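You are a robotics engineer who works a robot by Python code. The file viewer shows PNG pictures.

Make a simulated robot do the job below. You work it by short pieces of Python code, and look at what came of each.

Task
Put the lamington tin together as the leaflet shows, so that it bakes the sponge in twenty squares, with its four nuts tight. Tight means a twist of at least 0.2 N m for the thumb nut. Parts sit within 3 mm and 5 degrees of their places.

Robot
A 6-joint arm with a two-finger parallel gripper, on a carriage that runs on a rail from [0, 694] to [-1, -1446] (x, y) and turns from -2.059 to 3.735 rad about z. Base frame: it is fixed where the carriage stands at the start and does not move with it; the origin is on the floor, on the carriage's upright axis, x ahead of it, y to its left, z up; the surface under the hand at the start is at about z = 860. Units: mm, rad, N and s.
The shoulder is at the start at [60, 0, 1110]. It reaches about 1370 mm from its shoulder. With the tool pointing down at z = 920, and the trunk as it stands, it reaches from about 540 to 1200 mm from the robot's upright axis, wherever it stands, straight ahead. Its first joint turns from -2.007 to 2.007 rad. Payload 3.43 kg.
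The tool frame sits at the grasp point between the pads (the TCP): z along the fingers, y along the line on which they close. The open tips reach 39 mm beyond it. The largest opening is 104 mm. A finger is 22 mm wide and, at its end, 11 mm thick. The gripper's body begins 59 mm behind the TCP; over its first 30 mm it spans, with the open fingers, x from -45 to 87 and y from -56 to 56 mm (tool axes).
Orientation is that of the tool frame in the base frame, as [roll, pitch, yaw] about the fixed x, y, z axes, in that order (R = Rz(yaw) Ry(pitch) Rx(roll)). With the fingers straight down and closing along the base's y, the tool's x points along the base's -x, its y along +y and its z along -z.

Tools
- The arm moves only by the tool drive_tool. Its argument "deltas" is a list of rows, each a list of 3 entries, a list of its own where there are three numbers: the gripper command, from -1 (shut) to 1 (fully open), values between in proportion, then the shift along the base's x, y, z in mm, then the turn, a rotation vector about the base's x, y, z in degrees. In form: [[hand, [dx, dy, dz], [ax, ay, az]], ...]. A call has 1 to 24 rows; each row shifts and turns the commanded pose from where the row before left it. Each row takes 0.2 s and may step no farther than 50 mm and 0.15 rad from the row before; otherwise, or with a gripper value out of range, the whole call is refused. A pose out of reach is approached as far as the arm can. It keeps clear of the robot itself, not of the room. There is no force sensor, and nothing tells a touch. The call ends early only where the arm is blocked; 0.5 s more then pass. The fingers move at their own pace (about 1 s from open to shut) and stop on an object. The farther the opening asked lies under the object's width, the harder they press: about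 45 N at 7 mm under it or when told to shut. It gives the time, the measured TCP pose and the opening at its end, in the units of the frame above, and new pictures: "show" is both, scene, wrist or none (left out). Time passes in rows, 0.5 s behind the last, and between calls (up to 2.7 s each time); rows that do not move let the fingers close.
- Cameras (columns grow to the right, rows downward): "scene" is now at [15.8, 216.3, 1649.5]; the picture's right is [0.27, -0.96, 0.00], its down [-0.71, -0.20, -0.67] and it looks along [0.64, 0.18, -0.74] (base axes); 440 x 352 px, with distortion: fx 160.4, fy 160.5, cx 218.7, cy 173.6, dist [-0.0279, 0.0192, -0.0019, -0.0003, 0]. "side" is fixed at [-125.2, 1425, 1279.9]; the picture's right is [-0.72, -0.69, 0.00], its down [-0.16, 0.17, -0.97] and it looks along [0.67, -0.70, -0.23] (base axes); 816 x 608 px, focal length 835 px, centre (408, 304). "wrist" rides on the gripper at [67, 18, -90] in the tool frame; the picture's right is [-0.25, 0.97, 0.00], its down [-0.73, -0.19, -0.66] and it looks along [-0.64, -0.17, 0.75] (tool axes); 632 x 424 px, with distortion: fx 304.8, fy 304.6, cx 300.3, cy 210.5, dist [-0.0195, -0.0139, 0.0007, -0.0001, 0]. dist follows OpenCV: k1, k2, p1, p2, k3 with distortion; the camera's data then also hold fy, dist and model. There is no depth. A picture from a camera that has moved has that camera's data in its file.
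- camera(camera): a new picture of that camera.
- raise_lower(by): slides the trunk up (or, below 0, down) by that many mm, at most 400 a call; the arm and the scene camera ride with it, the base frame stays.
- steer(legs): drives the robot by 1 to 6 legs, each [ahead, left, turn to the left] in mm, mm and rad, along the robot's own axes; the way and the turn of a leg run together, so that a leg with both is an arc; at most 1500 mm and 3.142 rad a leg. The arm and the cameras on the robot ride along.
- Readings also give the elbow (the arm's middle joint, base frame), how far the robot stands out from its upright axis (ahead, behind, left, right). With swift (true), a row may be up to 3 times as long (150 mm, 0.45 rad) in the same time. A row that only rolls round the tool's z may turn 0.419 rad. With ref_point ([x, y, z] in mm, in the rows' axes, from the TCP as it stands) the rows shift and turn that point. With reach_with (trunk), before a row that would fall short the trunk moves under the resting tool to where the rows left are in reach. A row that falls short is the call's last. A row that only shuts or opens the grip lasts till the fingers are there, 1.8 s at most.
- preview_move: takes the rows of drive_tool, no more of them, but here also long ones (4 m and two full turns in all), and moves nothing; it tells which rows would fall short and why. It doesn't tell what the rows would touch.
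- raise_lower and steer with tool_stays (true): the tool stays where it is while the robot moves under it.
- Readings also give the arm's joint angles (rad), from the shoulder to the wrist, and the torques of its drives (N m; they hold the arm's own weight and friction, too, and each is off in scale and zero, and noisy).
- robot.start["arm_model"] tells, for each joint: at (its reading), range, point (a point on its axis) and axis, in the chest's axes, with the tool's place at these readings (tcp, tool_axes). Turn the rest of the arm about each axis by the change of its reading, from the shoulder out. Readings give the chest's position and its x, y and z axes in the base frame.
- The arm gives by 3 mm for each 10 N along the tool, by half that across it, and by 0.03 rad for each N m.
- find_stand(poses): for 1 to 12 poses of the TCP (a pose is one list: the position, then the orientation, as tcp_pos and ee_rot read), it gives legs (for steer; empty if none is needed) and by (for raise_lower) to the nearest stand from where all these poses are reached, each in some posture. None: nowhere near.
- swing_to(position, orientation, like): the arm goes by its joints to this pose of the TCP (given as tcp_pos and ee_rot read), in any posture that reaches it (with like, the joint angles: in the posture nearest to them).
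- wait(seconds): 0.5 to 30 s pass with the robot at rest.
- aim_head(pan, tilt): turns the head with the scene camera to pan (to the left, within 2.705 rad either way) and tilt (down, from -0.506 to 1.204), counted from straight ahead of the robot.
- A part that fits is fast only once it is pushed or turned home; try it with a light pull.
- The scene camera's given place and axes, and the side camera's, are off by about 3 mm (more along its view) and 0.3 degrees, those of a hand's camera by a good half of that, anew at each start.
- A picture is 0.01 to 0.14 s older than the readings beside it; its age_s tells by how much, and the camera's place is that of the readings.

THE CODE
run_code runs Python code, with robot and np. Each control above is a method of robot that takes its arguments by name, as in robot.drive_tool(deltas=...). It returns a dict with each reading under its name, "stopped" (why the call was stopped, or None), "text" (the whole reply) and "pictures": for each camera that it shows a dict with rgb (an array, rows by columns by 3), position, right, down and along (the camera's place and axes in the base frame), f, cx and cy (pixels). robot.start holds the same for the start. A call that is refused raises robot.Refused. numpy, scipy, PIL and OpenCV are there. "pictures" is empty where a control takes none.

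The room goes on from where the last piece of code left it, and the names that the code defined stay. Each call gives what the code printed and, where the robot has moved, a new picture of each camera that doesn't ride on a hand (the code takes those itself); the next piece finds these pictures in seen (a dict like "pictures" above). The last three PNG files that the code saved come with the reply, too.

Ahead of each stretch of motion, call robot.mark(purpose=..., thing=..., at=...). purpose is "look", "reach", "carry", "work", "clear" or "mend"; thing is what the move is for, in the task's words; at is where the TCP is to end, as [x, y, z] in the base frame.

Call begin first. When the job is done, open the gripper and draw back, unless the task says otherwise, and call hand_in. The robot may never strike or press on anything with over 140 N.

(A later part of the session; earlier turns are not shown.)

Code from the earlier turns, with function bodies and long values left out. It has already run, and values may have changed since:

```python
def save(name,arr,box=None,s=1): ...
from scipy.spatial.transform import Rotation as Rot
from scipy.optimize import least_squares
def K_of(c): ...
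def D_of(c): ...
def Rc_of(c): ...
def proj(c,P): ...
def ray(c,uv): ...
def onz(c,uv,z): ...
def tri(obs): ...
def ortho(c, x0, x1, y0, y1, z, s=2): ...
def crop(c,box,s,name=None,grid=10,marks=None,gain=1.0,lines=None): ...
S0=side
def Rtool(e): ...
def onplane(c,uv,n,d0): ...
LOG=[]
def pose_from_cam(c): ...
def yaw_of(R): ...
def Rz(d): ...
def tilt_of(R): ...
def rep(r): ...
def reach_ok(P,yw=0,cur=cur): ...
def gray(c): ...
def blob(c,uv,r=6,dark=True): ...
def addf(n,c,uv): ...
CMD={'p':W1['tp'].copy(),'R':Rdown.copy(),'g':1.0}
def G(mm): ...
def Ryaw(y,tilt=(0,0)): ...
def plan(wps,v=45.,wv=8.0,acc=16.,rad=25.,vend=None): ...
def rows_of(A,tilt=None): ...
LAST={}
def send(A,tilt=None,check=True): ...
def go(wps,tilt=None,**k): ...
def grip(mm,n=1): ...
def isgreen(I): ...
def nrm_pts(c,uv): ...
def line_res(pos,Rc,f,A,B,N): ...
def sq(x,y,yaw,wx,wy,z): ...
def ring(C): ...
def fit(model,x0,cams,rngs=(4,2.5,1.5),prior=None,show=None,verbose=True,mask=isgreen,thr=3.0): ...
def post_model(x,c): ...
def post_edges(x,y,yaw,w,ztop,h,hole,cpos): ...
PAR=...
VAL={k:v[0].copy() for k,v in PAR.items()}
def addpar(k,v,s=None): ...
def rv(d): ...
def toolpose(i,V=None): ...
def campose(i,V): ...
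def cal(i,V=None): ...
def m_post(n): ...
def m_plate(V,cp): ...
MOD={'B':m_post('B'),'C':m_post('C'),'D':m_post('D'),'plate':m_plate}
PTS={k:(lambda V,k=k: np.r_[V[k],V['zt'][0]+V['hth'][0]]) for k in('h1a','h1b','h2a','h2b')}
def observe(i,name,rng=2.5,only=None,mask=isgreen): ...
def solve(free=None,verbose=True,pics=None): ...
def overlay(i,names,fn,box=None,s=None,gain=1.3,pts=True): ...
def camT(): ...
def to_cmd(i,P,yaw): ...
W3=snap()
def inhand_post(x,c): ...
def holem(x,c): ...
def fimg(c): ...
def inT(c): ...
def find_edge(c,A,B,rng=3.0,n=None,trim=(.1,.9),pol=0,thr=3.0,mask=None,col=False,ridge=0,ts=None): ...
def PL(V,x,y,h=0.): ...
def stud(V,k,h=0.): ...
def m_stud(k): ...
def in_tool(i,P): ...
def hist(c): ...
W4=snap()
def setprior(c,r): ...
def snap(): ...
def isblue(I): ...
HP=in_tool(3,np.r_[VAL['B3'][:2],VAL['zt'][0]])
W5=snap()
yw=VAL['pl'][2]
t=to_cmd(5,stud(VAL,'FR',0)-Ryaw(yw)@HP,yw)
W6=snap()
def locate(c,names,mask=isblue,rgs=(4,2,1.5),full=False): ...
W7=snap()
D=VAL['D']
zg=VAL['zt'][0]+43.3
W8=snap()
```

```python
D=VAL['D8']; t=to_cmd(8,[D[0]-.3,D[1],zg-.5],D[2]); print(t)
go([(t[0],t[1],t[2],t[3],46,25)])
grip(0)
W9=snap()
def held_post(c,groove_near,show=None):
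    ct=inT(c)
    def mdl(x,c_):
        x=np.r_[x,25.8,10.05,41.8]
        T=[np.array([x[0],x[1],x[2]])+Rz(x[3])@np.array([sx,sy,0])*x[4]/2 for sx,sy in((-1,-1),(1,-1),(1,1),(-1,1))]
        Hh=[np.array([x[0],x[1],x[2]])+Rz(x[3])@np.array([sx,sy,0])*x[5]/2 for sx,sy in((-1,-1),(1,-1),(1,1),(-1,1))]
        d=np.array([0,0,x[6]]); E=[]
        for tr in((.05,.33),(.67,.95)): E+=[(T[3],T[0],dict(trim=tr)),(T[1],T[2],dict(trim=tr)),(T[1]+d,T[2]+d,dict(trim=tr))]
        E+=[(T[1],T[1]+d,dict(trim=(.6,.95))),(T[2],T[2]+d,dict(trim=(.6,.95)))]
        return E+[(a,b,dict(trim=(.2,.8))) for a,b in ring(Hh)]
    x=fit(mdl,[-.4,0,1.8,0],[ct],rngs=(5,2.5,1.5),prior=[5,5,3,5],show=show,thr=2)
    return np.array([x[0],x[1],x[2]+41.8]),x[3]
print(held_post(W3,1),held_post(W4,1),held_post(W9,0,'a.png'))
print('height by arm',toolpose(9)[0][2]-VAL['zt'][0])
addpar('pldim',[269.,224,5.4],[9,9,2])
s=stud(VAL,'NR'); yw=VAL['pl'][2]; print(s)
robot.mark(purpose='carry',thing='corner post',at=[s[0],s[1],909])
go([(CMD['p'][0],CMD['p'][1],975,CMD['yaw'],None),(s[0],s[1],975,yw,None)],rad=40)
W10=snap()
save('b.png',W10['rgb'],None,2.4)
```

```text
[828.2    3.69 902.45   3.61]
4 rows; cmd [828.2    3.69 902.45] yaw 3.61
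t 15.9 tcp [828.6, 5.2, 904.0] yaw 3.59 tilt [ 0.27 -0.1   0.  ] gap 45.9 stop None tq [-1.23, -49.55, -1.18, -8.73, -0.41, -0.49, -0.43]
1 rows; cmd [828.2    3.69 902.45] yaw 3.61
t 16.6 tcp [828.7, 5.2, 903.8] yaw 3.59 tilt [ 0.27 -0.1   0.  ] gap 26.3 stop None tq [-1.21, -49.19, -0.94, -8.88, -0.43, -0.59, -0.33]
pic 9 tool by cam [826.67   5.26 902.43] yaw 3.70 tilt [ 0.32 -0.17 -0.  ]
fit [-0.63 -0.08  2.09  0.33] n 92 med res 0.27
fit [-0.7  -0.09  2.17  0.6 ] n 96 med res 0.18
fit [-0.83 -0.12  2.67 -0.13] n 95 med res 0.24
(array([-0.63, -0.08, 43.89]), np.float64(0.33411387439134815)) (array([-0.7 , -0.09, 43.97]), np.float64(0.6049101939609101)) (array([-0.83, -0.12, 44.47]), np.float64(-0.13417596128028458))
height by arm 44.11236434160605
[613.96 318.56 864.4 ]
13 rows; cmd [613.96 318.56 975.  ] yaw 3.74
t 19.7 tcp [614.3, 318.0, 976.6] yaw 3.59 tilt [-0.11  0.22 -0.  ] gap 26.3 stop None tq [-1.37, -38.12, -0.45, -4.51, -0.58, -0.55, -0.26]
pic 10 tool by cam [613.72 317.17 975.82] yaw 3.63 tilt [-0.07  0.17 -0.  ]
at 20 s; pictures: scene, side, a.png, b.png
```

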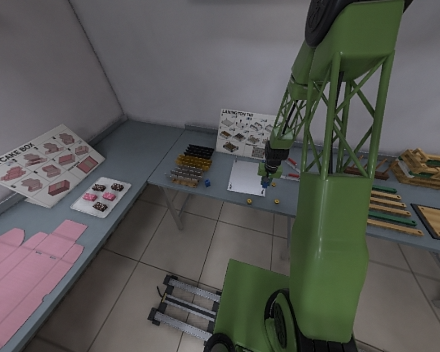

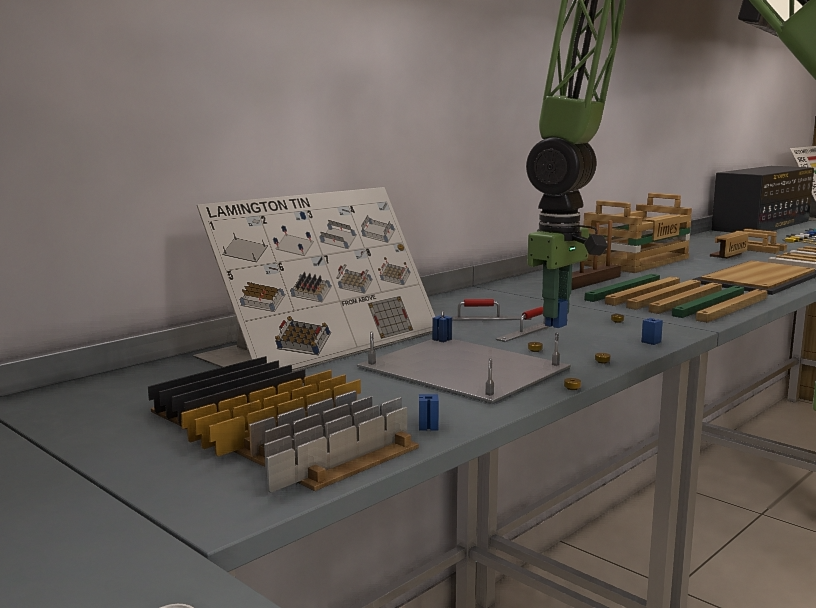

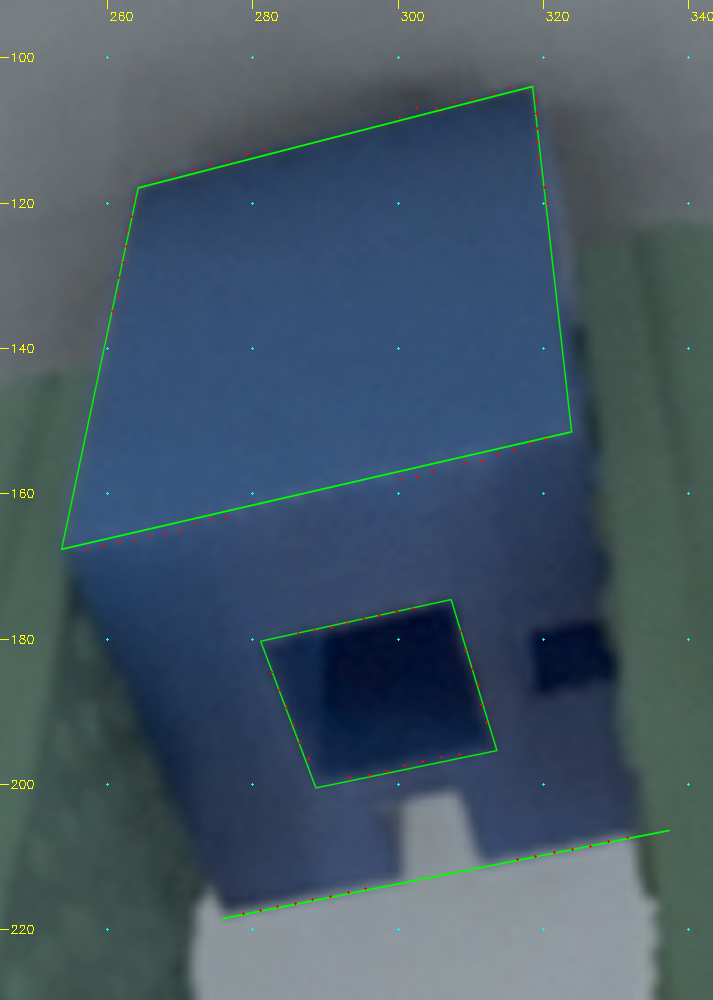

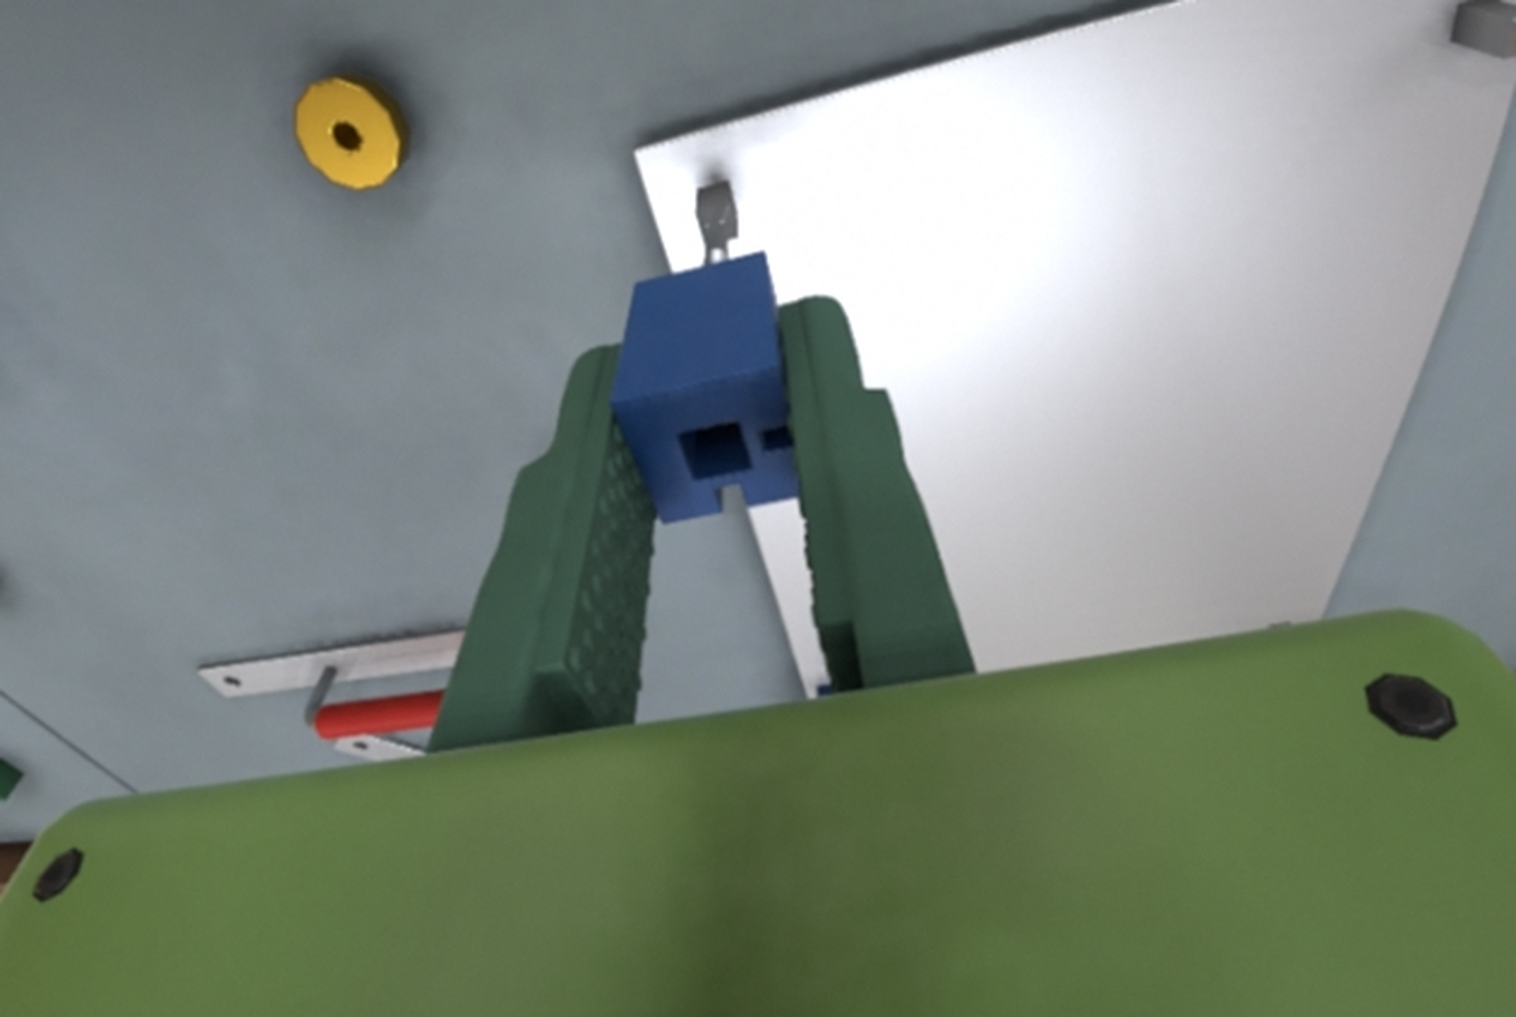

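```python
AM=robot.start['arm_model']
def FK(q,chest=(0,193.5,1110),hd=0.):
    p=np.array(AM['tcp']); R=np.array(AM['tool_axes']).T
    for j in range(6,-1,-1):
        a=np.array(AM['axis'][j]); 
        if not a.any(): continue
        Q=Rot.from_rotvec(a/np.linalg.norm(a)*(q[j]-AM['at'][j])).as_matrix(); o=np.array(AM['point'][j])
        p=o+Q@(p-o); R=Q@R
    return Rz(hd)@p+chest,Rz(hd)@R
addf('h1b',W10,blob(W10,(96.5,284),4.5)); addpar('n2',[575,232,872.]); PTS['n2']=lambda V:V['n2']; addf('n2',W10,blob(W10,(144.5,56),9))
addpar('pldim',[271.,224,5.4],[9,9,2]); VAL['pl']=VAL['pl']-[1,.07,0]
for rg in (6,3,1.5):
    for n in ('plate','sNR','sNL'): observe(10,n,rg,mask=isblue)
    solve(verbose=['he_t','he_r','zt','pl','pldim','sdim','c10'] if rg==1.5 else False,pics=[0,1,2,3,4,5,10])
print({k:v for k,v in solve.res.items() if k[0]==10}); hist(W10)
for c in LOG[5:]:
    p,R=FK(c['r']['joint angles']); print(c['id'],c['r']['joint angles'],'FK-cmd',p-c['cmd'][:3],'%.2f'%(yaw_of(R)-c['cmd'][3]),tilt_of(R)[:2],'est-cmd',toolpose(c['id'])[0]-c['cmd'][:3],c['r']['chest position'])
HP=held_post(W10,0)[0]
print(in_tool(10,stud(VAL,'NR')),HP)
overlay(10,['plate','sNR','sNL'],'a.png')
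```

```text
he_t [-0.67  1.12 -0.21] +- [0.62 0.48 0.9 ]
he_r [ 0.08 -0.23 -0.03] +- [0.05 0.06 0.1 ]
zt [859.14] +- [1.01]
pl [723.49 420.47   3.82] +- [0.72 0.59 0.09]
pldim [270.89 223.94   5.58] +- [0.49 0.46 0.54]
sdim [17.57  9.05  5.55] +- [0.06 0.05 0.08]
c10 [ 0.51  0.85 -0.02 -0.01  0.03  0.03] +- [0.34 0.3  0.26 0.04 0.05 0.04]
{(10, 'plate'): (98, 0.13), (10, 'sNR'): (26, 0.11), (10, 'sNL'): (9, 0.07), (10, 'h1b'): (2, 0.05), (10, 'n2'): (2, 0.0)}
actual-cmd [ 0.27 -0.54  0.79 -0.08 -0.08  0.2 ]
5 [-0.176, 0.841, 0.0, 1.819, 0.0, 0.483, 0.105] FK-cmd [-0.19 -0.78 -0.43] 0.10 [-0.01  0.08] est-cmd [ 0.45  0.04 -0.85] [-0.8, 194.1, 1108.8]
6 [-0.178, 0.873, 0.0, 1.822, -0.01, 0.45, 0.126] FK-cmd [-0.67 -0.01  0.34] -0.17 [-0.28  0.15] est-cmd [0.12 0.36 1.25] [-0.8, 193.9, 1108.9]
7 [-0.18, 0.874, 0.0, 1.822, -0.009, 0.445, 0.126] FK-cmd [-0.12  1.81 -0.46] -0.10 [-0.21 -0.07] est-cmd [-0.13  1.46 -0.96] [-0.7, 194.1, 1108.8]
8 [0.244, 0.819, 0.0, 1.838, 0.01, 0.483, -0.318] FK-cmd [ 0.2  -0.21 -0.64] 0.03 [ 0.24 -0.15] est-cmd [-0.44 -0.1  -0.65] [-0.7, 194.2, 1108.8]
9 [0.243, 0.874, 0.0, 1.843, 0.01, 0.424, -0.316] FK-cmd [-0.38  0.37  0.18] 0.05 [ 0.22 -0.09] est-cmd [-0.52  1.54  0.67] [-0.6, 194.1, 1108.8]
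10 [-0.22, 0.639, 0.0, 2.34, 0.0, 0.166, 0.157] FK-cmd [ 0.65 -1.06  0.2 ] -0.14 [-0.04  0.19] est-cmd [ 0.27 -0.54  0.79] [-0.7, 194.0, 1108.8]
fit [-0.78  0.22  2.25  0.3 ] n 96 med res 0.21
[  1.66   0.68 111.07] [-0.78  0.22 44.05]
at 20 s; pictures: a.png
```

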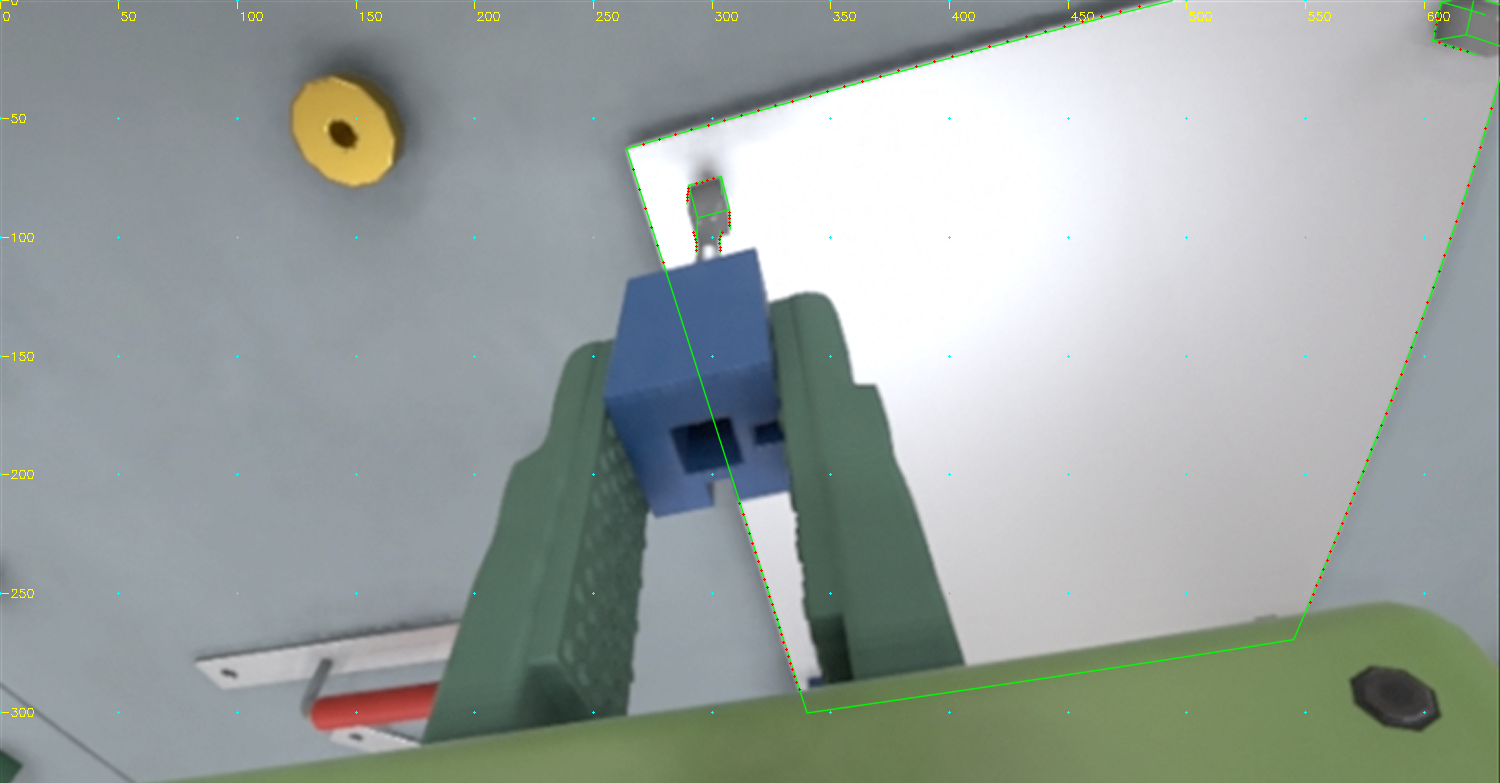

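```python
def fkrep(c=None):
    r=LAST['r']; p,R=FK(r['joint angles'],CH[0],CH[1]); print('q',r['joint angles'],'FK-cmd',p-CMD['p'],'%.2f'%(yaw_of(R)-CMD['yaw']),tilt_of(R)[:2])
CH=[(0,194.,1110),0.]
yw=VAL['pl'][2]
t=to_cmd(10,stud(VAL,'NR',0)-Ryaw(yw)@HP,yw); print(t)
robot.mark(purpose='carry',thing='corner post',at=list(t[:3]))
go([(t[0],t[1],966,t[3],None,12),(t[0],t[1],t[2]+27,t[3],None,14)],rad=4); fkrep()
W11=snap(); locate(W11,['plate','sNL'])
print('stud in tool',in_tool(11,stud(VAL,'NR',0)),HP)
```

```text
[611.12 318.7  907.99   3.89]
4 rows; cmd [611.12 318.7  934.99] yaw 3.89
t 21.0 tcp [611.0, 317.3, 934.9] yaw 3.59 tilt [-0.11  0.22 -0.  ] gap 26.3 stop None tq [-2.22, -41.4, -0.32, -3.14, -0.44, -0.41, -0.32]
q [-0.222, 0.709, 0.0, 2.358, 0.002, 0.079, 0.155] FK-cmd [-0.88 -0.5  -1.31] -0.17 [-0.05  0.25]
pic 11 tool by cam [610.83 317.42 933.74] yaw 3.56 tilt [-0.05  0.15  0.  ]
{'plate': (72, 0.15)}
actual-cmd [-0.45 -0.9  -1.17 -0.31 -0.08  0.21]
stud in tool [-1.77  0.61 69.08] [-0.78  0.22 44.05]
at 21 s; pictures: scene, side
```

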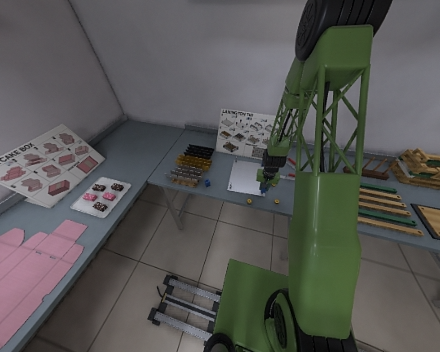

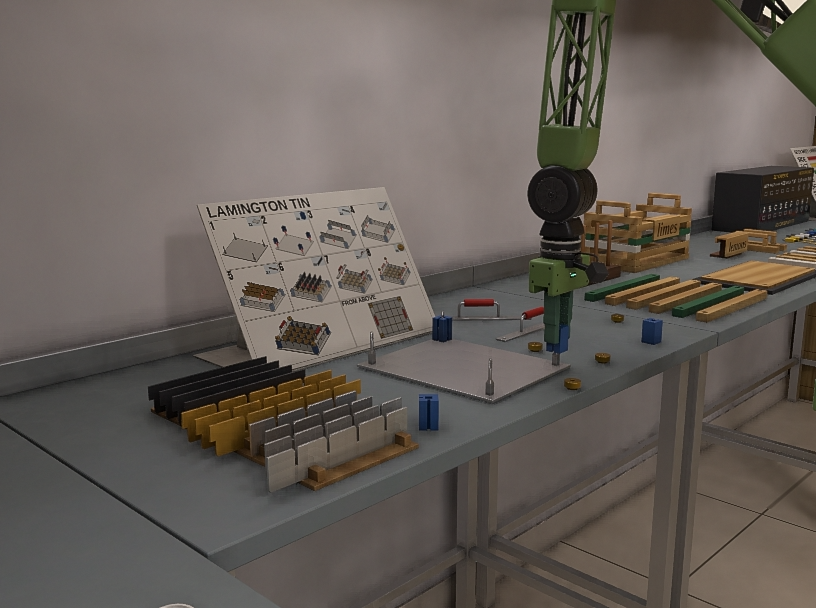

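```python
def soft(A,k=2):
    """ease the end of a path: spread the last step over a few shrinking rows"""
    A=np.asarray(A); prev=A[-2] if len(A)>1 else np.r_[CMD['p'],CMD['yaw'],CMD['g']]; d=A[-1]-prev
    fr={1:[.8],2:[.65,.92],3:[.55,.85,.97]}[k]
    return np.vstack([A[:-1],[prev+d*f for f in fr],A[-1:]])
def go(wps,tilt=None,k=2,**kw):
    A=plan(wps,**kw)
    if k: A=soft(A,k)
    r=send(A,tilt); fkrep(); return r
t=to_cmd(11,stud(VAL,'NR',0)-Ryaw(yw)@HP,yw); print(t)
go([(t[0]-.2,t[1],t[2]+22,t[3],None,6),(t[0]-.2,t[1],t[2]-1.,t[3],None,9)],rad=2)
W12=snap(); locate(W12,['plate'])
print('stud in tool',in_tool(12,stud(VAL,'NR',0)),HP)
overlay(12,['plate'],'a.png')
```

```text
[611.84 319.06 909.96   4.13]
6 rows; cmd [611.64 319.06 908.96] yaw 4.13
t 22.4 tcp [612.0, 318.1, 909.5] yaw 4.04 tilt [0.02 0.06 0.  ] gap 26.3 stop None tq [-1.46, -38.3, -1.04, -1.04, -0.9, -0.41, -0.1]
q [-0.222, 0.752, 0.0, 2.36, 0.009, 0.033, 0.14] FK-cmd [-1.   -0.73  0.28] 0.05 [-0.03  0.19]
pic 12 tool by cam [610.41 316.94 909.83] yaw 4.17 tilt [ 0.01  0.06 -0.  ]
{'plate': (58, 0.18)}
actual-cmd [-0.12 -0.78  0.22 -0.02  0.01  0.08]
stud in tool [-0.7   0.09 44.45] [-0.78  0.22 44.05]
at 22 s; pictures: scene, side, a.png
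```

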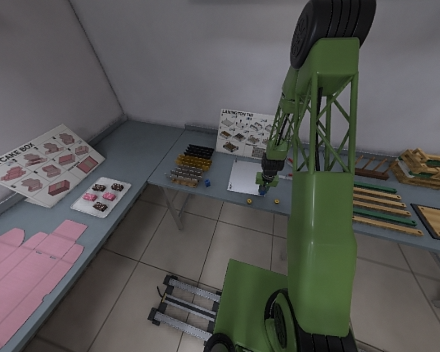

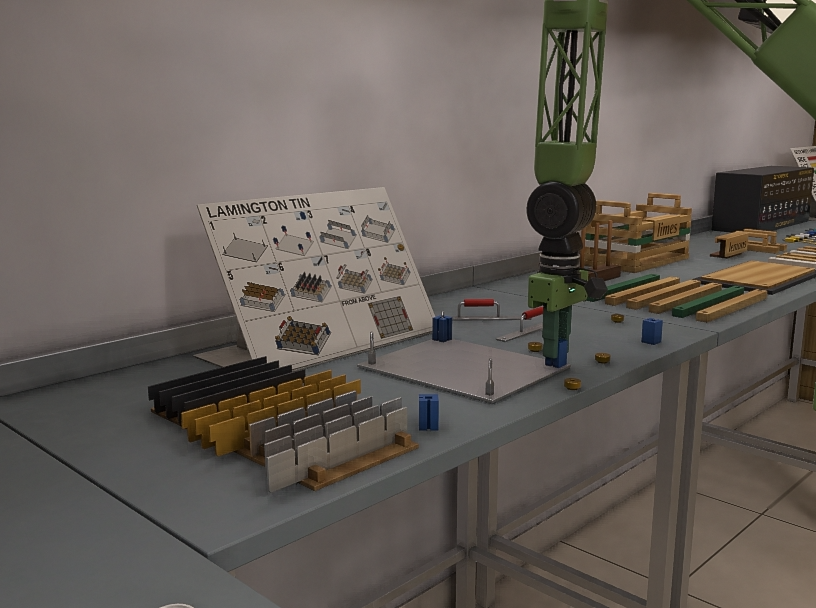

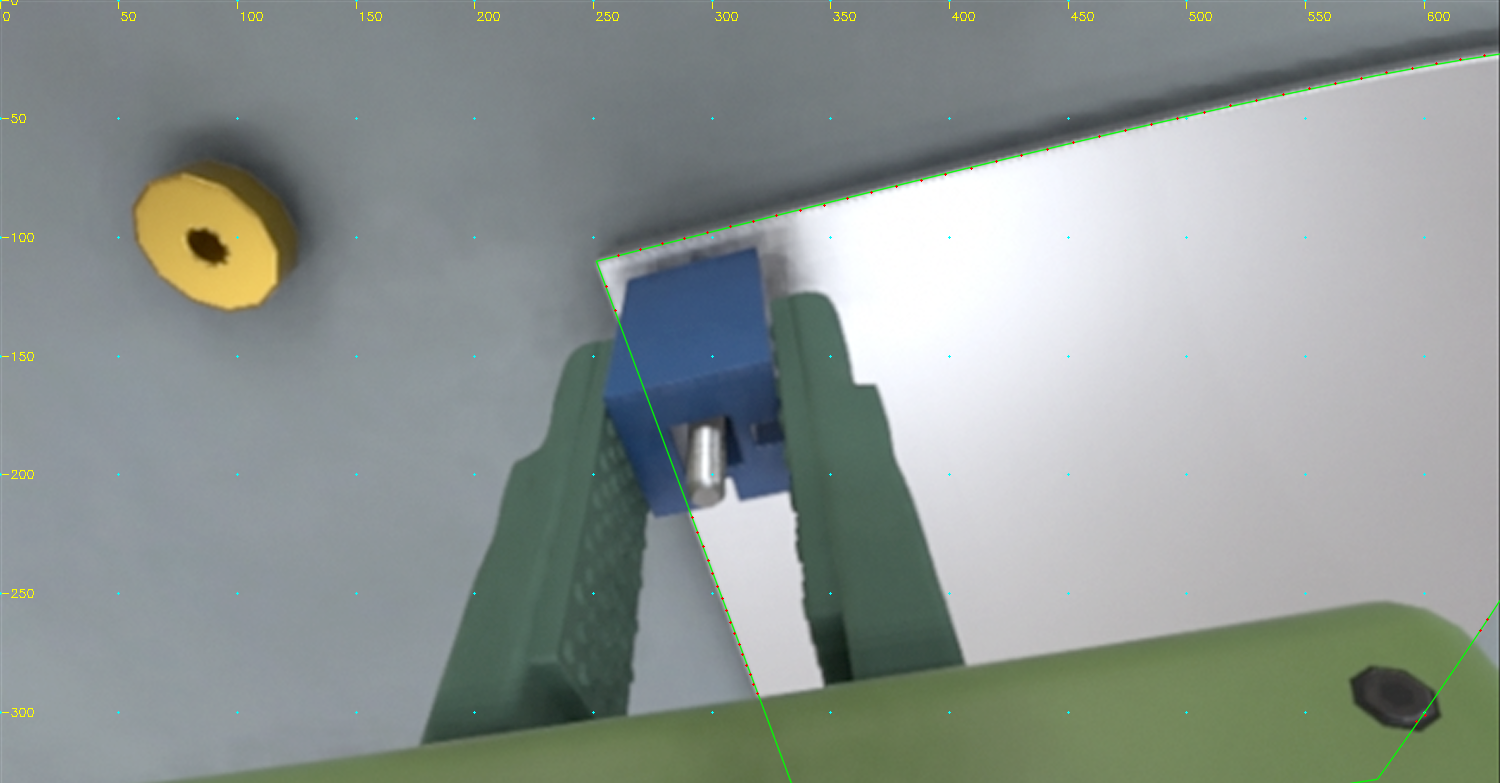

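```python
C_=VAL['C']; zg=VAL['zt'][0]+44
robot.mark(purpose='clear',thing='corner post',at=[CMD['p'][0],CMD['p'][1],965])
grip(44)
robot.mark(purpose='reach',thing='corner post',at=[C_[0],C_[1],zg])
go([(CMD['p'][0],CMD['p'][1],972,CMD['yaw'],44,30),(C_[0],C_[1],972,C_[2],48),(C_[0],C_[1],zg,C_[2],46,25)],rad=[22,30],k=1)
grip(0)
W13=snap(); HPy=held_post(W13,0,'a.png'); print(HPy)
# side camera refined on known points
def sidecam(d,base=S0):
    o={k:v for k,v in base.items() if k not in('fl','lin')}; o['position']=S0['position']+d[:3]; o['right'],o['down'],o['along']=Rc_of(S0)@rv(d[3:6]).T; return o
hw,hl=VAL['pldim'][1]/2,VAL['pldim'][0]/2
KP=[(PL(VAL,-hl,hw),(492,399.5)),(PL(VAL,-hl,-hw),(570,365)),(PL(VAL,hl,hw),(357,364.5)),
(stud(VAL,'FR',54),(442.3,311)),(stud(VAL,'FL',54),(371,331.8)),(stud(VAL,'NL',54),(489.8,358.3)),(stud(VAL,'NR',54),(556.4,332.3)),
(PTS['h1a'](VAL),(503.5,338.5)),(PTS['h1b'](VAL),(560,318.7)),(VAL['n4'],(617,315)),(np.r_[VAL['D'][:2],901],(555,293.7)),(np.r_[VAL['C'][:2],901],(651.5,320)),(np.r_[VAL['B'][:2],901],(571.5,329.5))]
s_=least_squares(lambda d:np.r_[np.concatenate([proj(sidecam(d),P)-uv for P,uv in KP])/.4,d/np.array([3,3,3,.3,.3,.3])],np.zeros(6),loss='soft_l1'); DS=s_.x; print(DS,(s_.fun[:-6]*.4).reshape(-1,2).T)
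SC=sidecam(DS)
tops=[((267,456.5),(406.5,406.5)),((264.5,443),(401,397)),((265,431),(372,396)),((249,424.5),(355.5,390.3)),((209,425),(360,378.5)),((194.5,418.5),(345,374)),((181,412),(331,369)),((183.5,402),(304,369)),((171.5,396),(291,364)),((159,391.5),(278,359.5)),((147.5,386.5),(266,355.5))]
for a,b in tops: P=onz(SC,[a,b],907); print(P[0],P[1],P.mean(0),np.linalg.norm(P[0]-P[1]).round(1))
print('A',onz(SC,[(428.3,396)],901),'wall bottom',onplane(SC,[(269,491),(267,456.5)],[1,0,0],578))
```

```text
1 rows; cmd [611.64 319.06 908.96] yaw 4.13
t 23.2 tcp [612.5, 318.7, 908.5] yaw 4.04 tilt [0.02 0.06 0.  ] gap 43.8 stop None tq [-1.43, -41.85, -1.52, -2.29, -0.61, -0.41, -0.24]
13 rows; cmd [577.55  64.39 903.14] yaw -2.98
t 26.1 tcp [576.4, 64.9, 902.1] yaw -3.01 tilt [0.04 0.11 0.  ] gap 46.3 stop None tq [-1.52, -40.62, -1.04, 0.46, -0.29, -0.41, -0.25]
q [0.246, 0.759, 0.0, 2.429, -0.005, -0.044, -0.19] FK-cmd [-0.57 -0.18 -0.69] 0.05 [0.04 0.13]
1 rows; cmd [577.55  64.39 903.14] yaw -2.98
t 27.1 tcp [576.5, 65.0, 902.0] yaw -2.84 tilt [-0.08  0.29  0.  ] gap 26.3 stop None tq [-0.97, -39.59, -0.86, 0.67, -0.66, -0.42, -0.23]
pic 13 tool by cam [577.1   63.93 902.24] yaw -2.93 tilt [ 0.02  0.14 -0.  ]
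fit [-0.87  0.25  2.32  0.34] n 93 med res 0.12
(array([-0.87,  0.25, 44.12]), np.float64(0.34230245173886537))
[-2.56  4.67 -4.34  0.   -0.07  0.2 ] [[ 0.12 -0.12 -0.58 -0.19  0.12  0.07 -0.05  0.33 -0.61 -0.03  0.15  0.27  0.08]
 [ 0.31 -0.6  -0.64  0.02  0.11  0.71  0.75 -0.96  0.32  0.12 -0.07 -0.5  -0.04]]
[571.   928.63 907.  ] [570.62 711.39 907.  ] [570.81 820.01 907.  ] 217.2
[603.62 907.87 907.  ] [600.74 690.71 907.  ] [602.18 799.29 907.  ] 217.2
[632.62 885.75 907.  ] [630.95 714.38 907.  ] [631.79 800.06 907.  ] 171.4
[663.28 886.58 907.  ] [663.44 714.02 907.  ] [663.36 800.3  907.  ] 172.6
[696.39 920.72 907.  ] [696.04 675.7  907.  ] [696.22 798.21 907.  ] 245.0
[727.66 921.03 907.  ] [726.4  676.69 907.  ] [727.03 798.86 907.  ] 244.3
[759.38 920.49 907.  ] [758.56 675.15 907.  ] [758.97 797.82 907.  ] 245.3
[789.31 898.79 907.  ] [786.81 702.33 907.  ] [788.06 800.56 907.  ] 196.5
[821.07 897.38 907.  ] [819.73 700.24 907.  ] [820.4  798.81 907.  ] 197.1
[849.15 899.53 907.  ] [851.89 699.64 907.  ] [850.52 799.58 907.  ] 199.9
[879.07 899.74 907.  ] [881.96 699.57 907.  ] [880.51 799.65 907.  ] 200.2
A [589.1  650.56 901.  ] wall bottom [[578.   922.89 861.99]
 [578.   923.61 903.31]]
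at 27 s; pictures: scene, side, a.png
```

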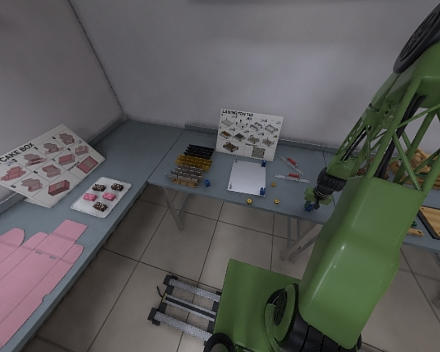

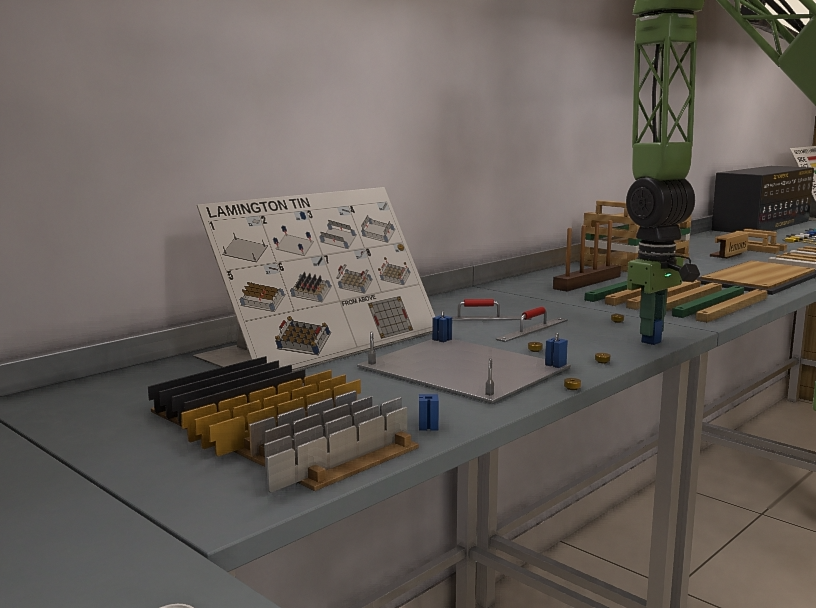

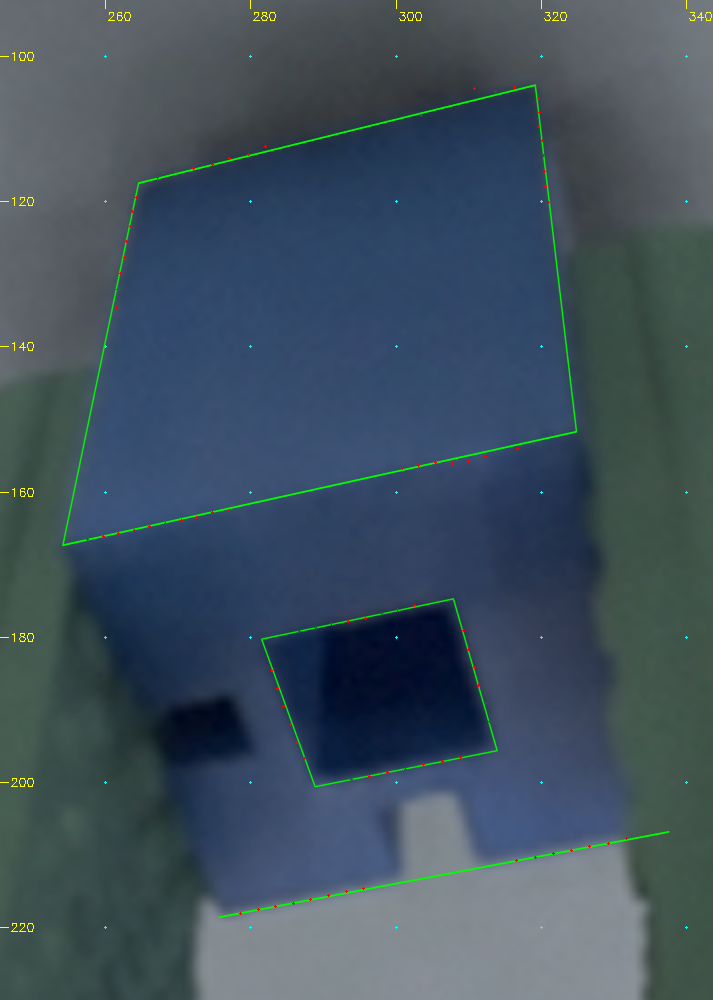

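```python
HP=HPy[0]
s=stud(VAL,'NL')
robot.mark(purpose='carry',thing='corner post',at=[s[0],s[1],909])
go([(CMD['p'][0],CMD['p'][1],990,CMD['yaw'],None)],k=0)
r=robot.steer(legs=[[-21.3,-71.9,0.576]]); print(r['text']); LAST['r']=r
W14=snap()
save('a.png',W14['rgb'],None,2.4)
```

```text
5 rows; cmd [577.55  64.39 990.  ] yaw -2.98
t 28.6 tcp [577.9, 65.1, 990.2] yaw -2.84 tilt [0.05 0.28 0.  ] gap 26.3 stop None tq [-1.46, -36.49, -1.44, -5.13, -0.43, -0.63, -0.12]
q [0.244, 0.597, 0.0, 2.41, 0.002, 0.138, -0.195] FK-cmd [-0.07  0.81  0.38] 0.05 [0.06 0.19]
t: 30.6
tcp_pos: [554.7, 327.2, 990.4]
ee_rot: [3.139, -0.004, -2.614]
finger_gap: 26.3
joint angles: [0.244, 0.597, 0.0, 2.41, 0.003, 0.138, -0.199]
joint torques: [-1.51, -37.26, -2.27, -3.52, -0.47, -0.17, -0.39]
elbow: [454.7, 291.6, 1655.6]
trunk travel left (down, up): [-725.0, 265.0]
robot x, y, heading: [-0.5, 119.8, 0.58]
stands out: [639.0, 1094.0, 747.0, 1579.0]
chest position: [0.5, 120.2, 1110.7]
chest axes: [[0.8382, 0.5454, 0.0], [-0.5454, 0.8382, 0.0], [0.0, 0.0, 1.0]]
head pan, tilt: [0.278, 0.838]
pic 14 tool by cam [555.53 326.04 990.77] yaw 30.24 tilt [-0.09  0.08 -0.  ]
at 31 s; pictures: scene, side, a.png
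```

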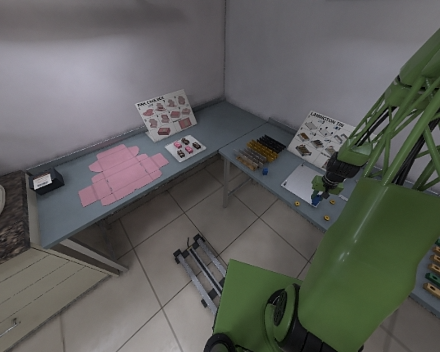

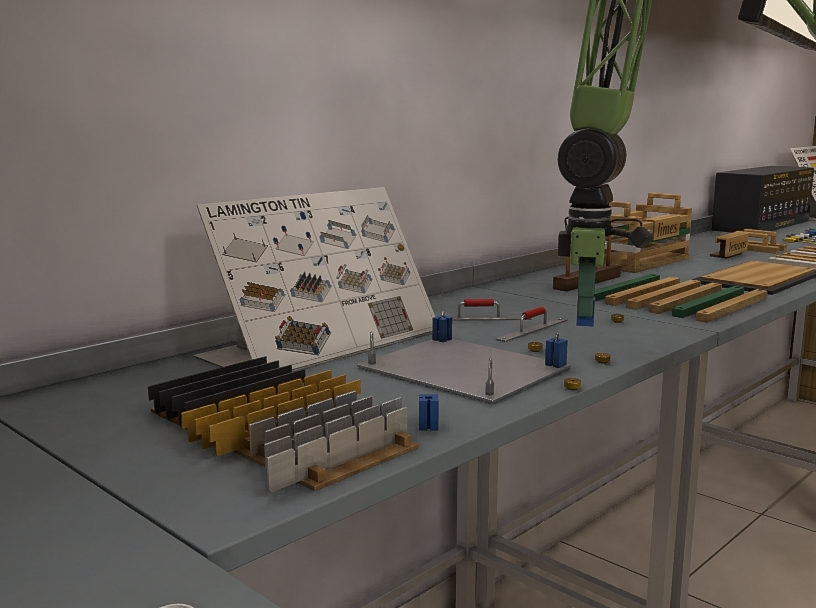

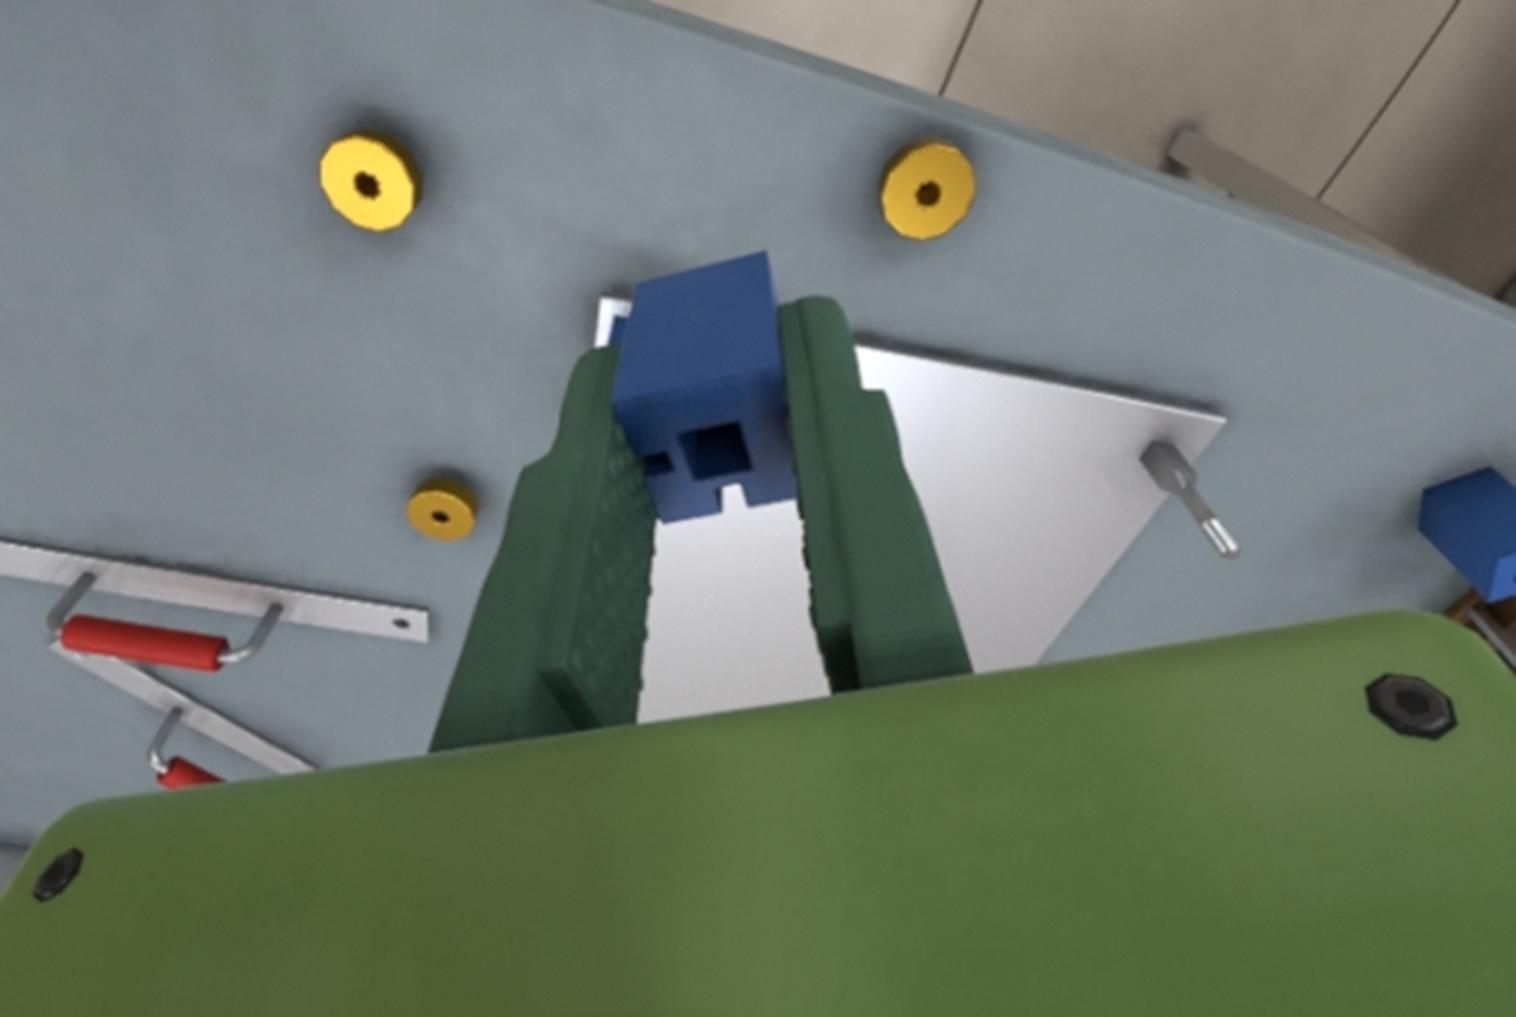

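```python
CH=[(0,120.,1110),np.degrees(np.arctan2(.5454,.8382))]
addf('n2',W14,blob(W14,(153,77),8)); addf('n3',W14,blob(W14,(183.5,215),6)); addf('h1a',W14,blob(W14,(167,260),4.5)); addf('n2',W12,blob(W12,(87.5,104),13))
addpar('n1',[537,381,872.]); PTS['n1']=lambda V:V['n1']; addf('n1',W14,blob(W14,(387,81),8))
KEY=[0,1,2,3,4,5,10,12,14]
for rg in (4,2,1.5):
    for n in ('plate','sNL'): observe(14,n,rg,mask=isblue)
    solve(verbose=['he_t','he_r','zt','pl','pldim','sdim','c14','n2','n3'] if rg==1.5 else False,pics=KEY)
print({k:v for k,v in solve.res.items() if k[0]==14})
def rebase(c):
    p,R=toolpose(c['id']); CMD.update(p=p.copy(),R=R.copy(),yaw=yaw_of(R),tilt=tilt_of(R)[:2]); print('rebased',CMD)
rebase(W14); fkrep()
s=stud(VAL,'NL'); yw=VAL['pl'][2]; q=s-Ryaw(yw)@HP
go([(q[0],q[1],972,yw,None)],tilt=(0,0))
W15=snap(); locate(W15,['plate','sNL'])
print('stud in tool',in_tool(15,stud(VAL,'NL',0)),held_post(W15,0))
overlay(15,['plate','sNL'],'a.png')
```

```text
he_t [-0.5   1.32 -0.2 ] +- [0.53 0.43 0.9 ]
he_r [ 0.08 -0.2  -0.05] +- [0.05 0.05 0.08]
zt [859.19] +- [0.99]
pl [723.05 420.52   3.83] +- [0.64 0.55 0.08]
pldim [270.64 223.69   5.88] +- [0.39 0.4  0.5 ]
sdim [17.58  9.02  5.55] +- [0.05 0.04 0.07]
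n3 [698.06 255.23 871.53] +- [0.62 0.51 1.03]
n2 [576.73 231.71 870.81] +- [0.57 0.55 1.11]
c14 [-0.72  0.23 -0.29  0.02  0.1   0.01] +- [0.31 0.34 0.25 0.05 0.05 0.04]
{(14, 'plate'): (60, 0.15), (14, 'sNL'): (30, 0.08), (14, 'h1a'): (2, 0.04), (14, 'n3'): (2, 0.04), (14, 'n2'): (2, 0.06), (14, 'n1'): (2, 0.0)}
rebased {'p': array([554.81, 326.27, 990.48]), 'R': array([[-0.86, -0.5 , -0.  ],
       [-0.5 ,  0.86, -0.  ],
       [ 0.  ,  0.  , -1.  ]]), 'g': -1.0, 'yaw': np.float64(30.249250865209024), 'tilt': array([-0.07,  0.18])}
q [0.244, 0.597, 0.0, 2.41, 0.003, 0.138, -0.199] FK-cmd [-0.53  0.75 -0.1 ] 0.05 [-0.04  0.19]
9 rows; cmd [598.43 506.4  972.  ] yaw 3.83
t 32.6 tcp [598.7, 505.8, 971.2] yaw 4.04 tilt [ 0.21 -0.1  -0.  ] gap 26.3 stop None tq [-0.68, -43.05, -0.91, -7.47, -0.31, -0.47, -0.2]
q [0.005, 0.689, 0.0, 2.161, 0.007, 0.29, 0.496] FK-cmd [-0.48 -0.73 -0.71] 0.13 [ 0.14 -0.02]
pic 15 tool by cam [598.91 506.1  972.1 ] yaw 4.05 tilt [ 0.02 -0.08 -0.  ]
{'plate': (93, 0.22), 'sNL': (16, 0.13)}
actual-cmd [-0.48  0.39 -0.56  0.18  0.17 -0.04]
fit [-0.67  0.53  2.36  0.58] n 96 med res 0.20
stud in tool [ -1.21  -0.48 106.37] (array([-0.67,  0.53, 44.16]), np.float64(0.579597432415387))
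at 33 s; pictures: scene, side, a.png
```

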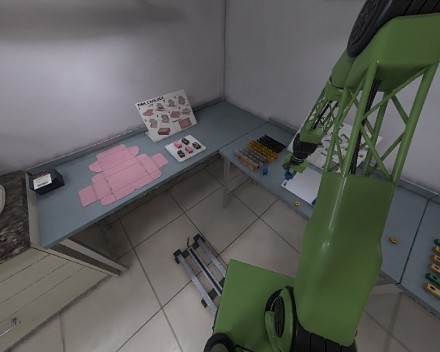

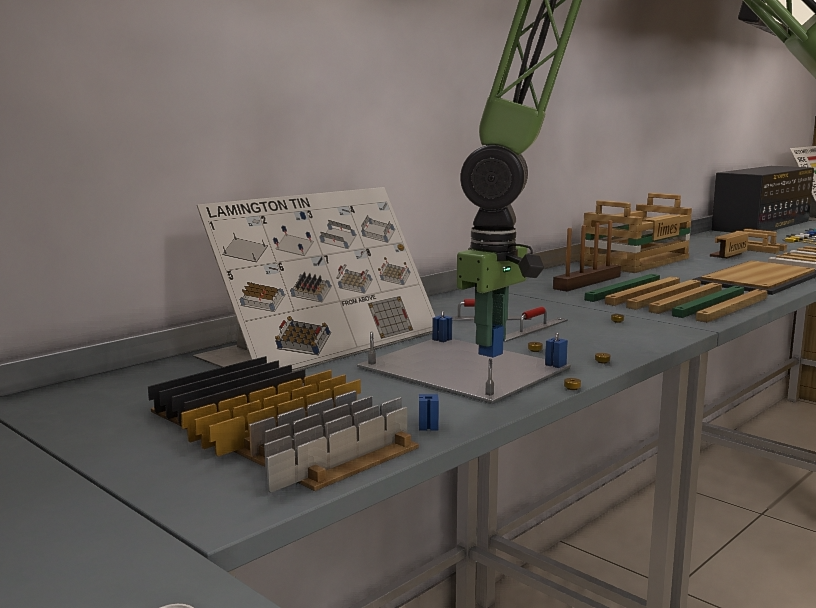

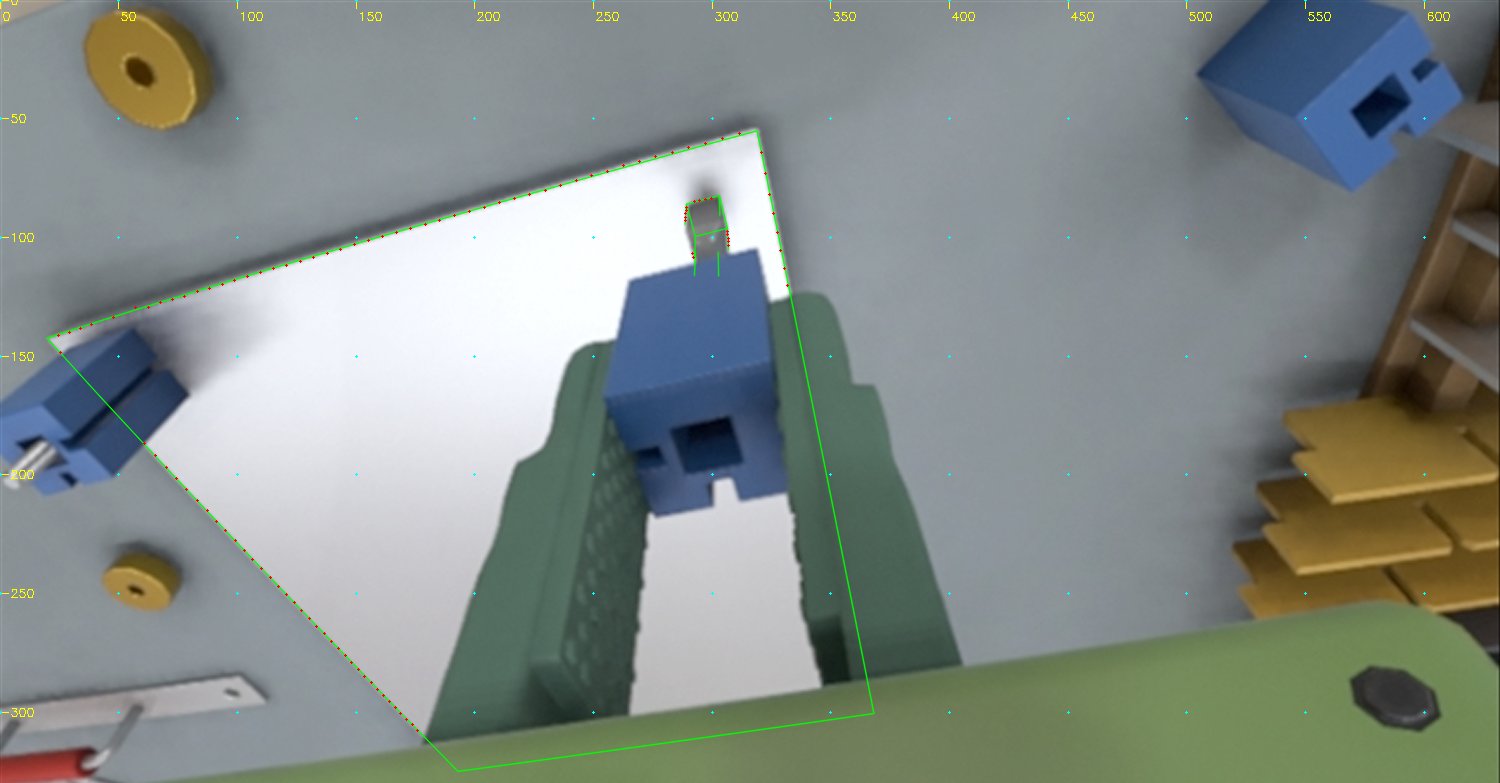

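```python
HP=held_post(W15,0)[0]
print(onz(cal(15),[(546,49),(569,80),(616,41),(593,6)],901))
addpar('A',[590,650.5,45]); MOD['A']=m_post('A')
for rg in (8,4,2,1.5):
    observe(15,'A',rg); solve(free=['A'],pics=[15],verbose=False)
print(VAL['A'],solve.res); overlay(15,['A'],'b.png',(480,0,632,110))
t=to_cmd(15,stud(VAL,'NL',0)-Ryaw(yw)@HP,yw); print(t)
go([(t[0],t[1],964,t[3],None,12),(t[0],t[1],t[2]+25,t[3],None,14),(t[0],t[1],t[2]-.6,t[3],None,8)],rad=4)
W16=snap(); locate(W16,['plate'])
print('stud in tool',in_tool(16,stud(VAL,'NL',0)),HP)
overlay(16,['plate','A'],'a.png')
```

```text
fit [-0.67  0.53  2.36  0.58] n 96 med res 0.20
[[587.41 632.95 901.  ]
 [605.34 650.16 901.  ]
 [588.02 668.88 901.  ]
 [570.36 650.82 901.  ]]
[587.87 651.02  44.26] {(15, 'plate'): (93, 0.22), (15, 'sNL'): (16, 0.13), (15, 'A'): (134, 0.18)}
[599.12 505.74 909.8    3.65]
9 rows; cmd [599.12 505.74 909.2 ] yaw 3.65
t 34.6 tcp [599.0, 505.1, 909.1] yaw 3.36 tilt [ 0.16 -0.16 -0.  ] gap 26.3 stop None tq [-2.47, -45.2, -0.35, -4.56, -0.01, -0.31, -0.88]
q [0.005, 0.782, 0.0, 2.169, 0.005, 0.188, 0.504] FK-cmd [-0.29  0.23  0.22] -0.05 [ 0.12 -0.1 ]
pic 16 tool by cam [600.36 506.02 908.29] yaw 3.48 tilt [ 0.21 -0.2   0.  ]
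{'plate': (59, 0.17)}
actual-cmd [-0.13  0.55 -0.13 -0.27  0.17 -0.18]
stud in tool [-0.17  0.28 44.  ] [-0.67  0.53 44.16]
at 35 s; pictures: scene, side, b.png, a.png
```

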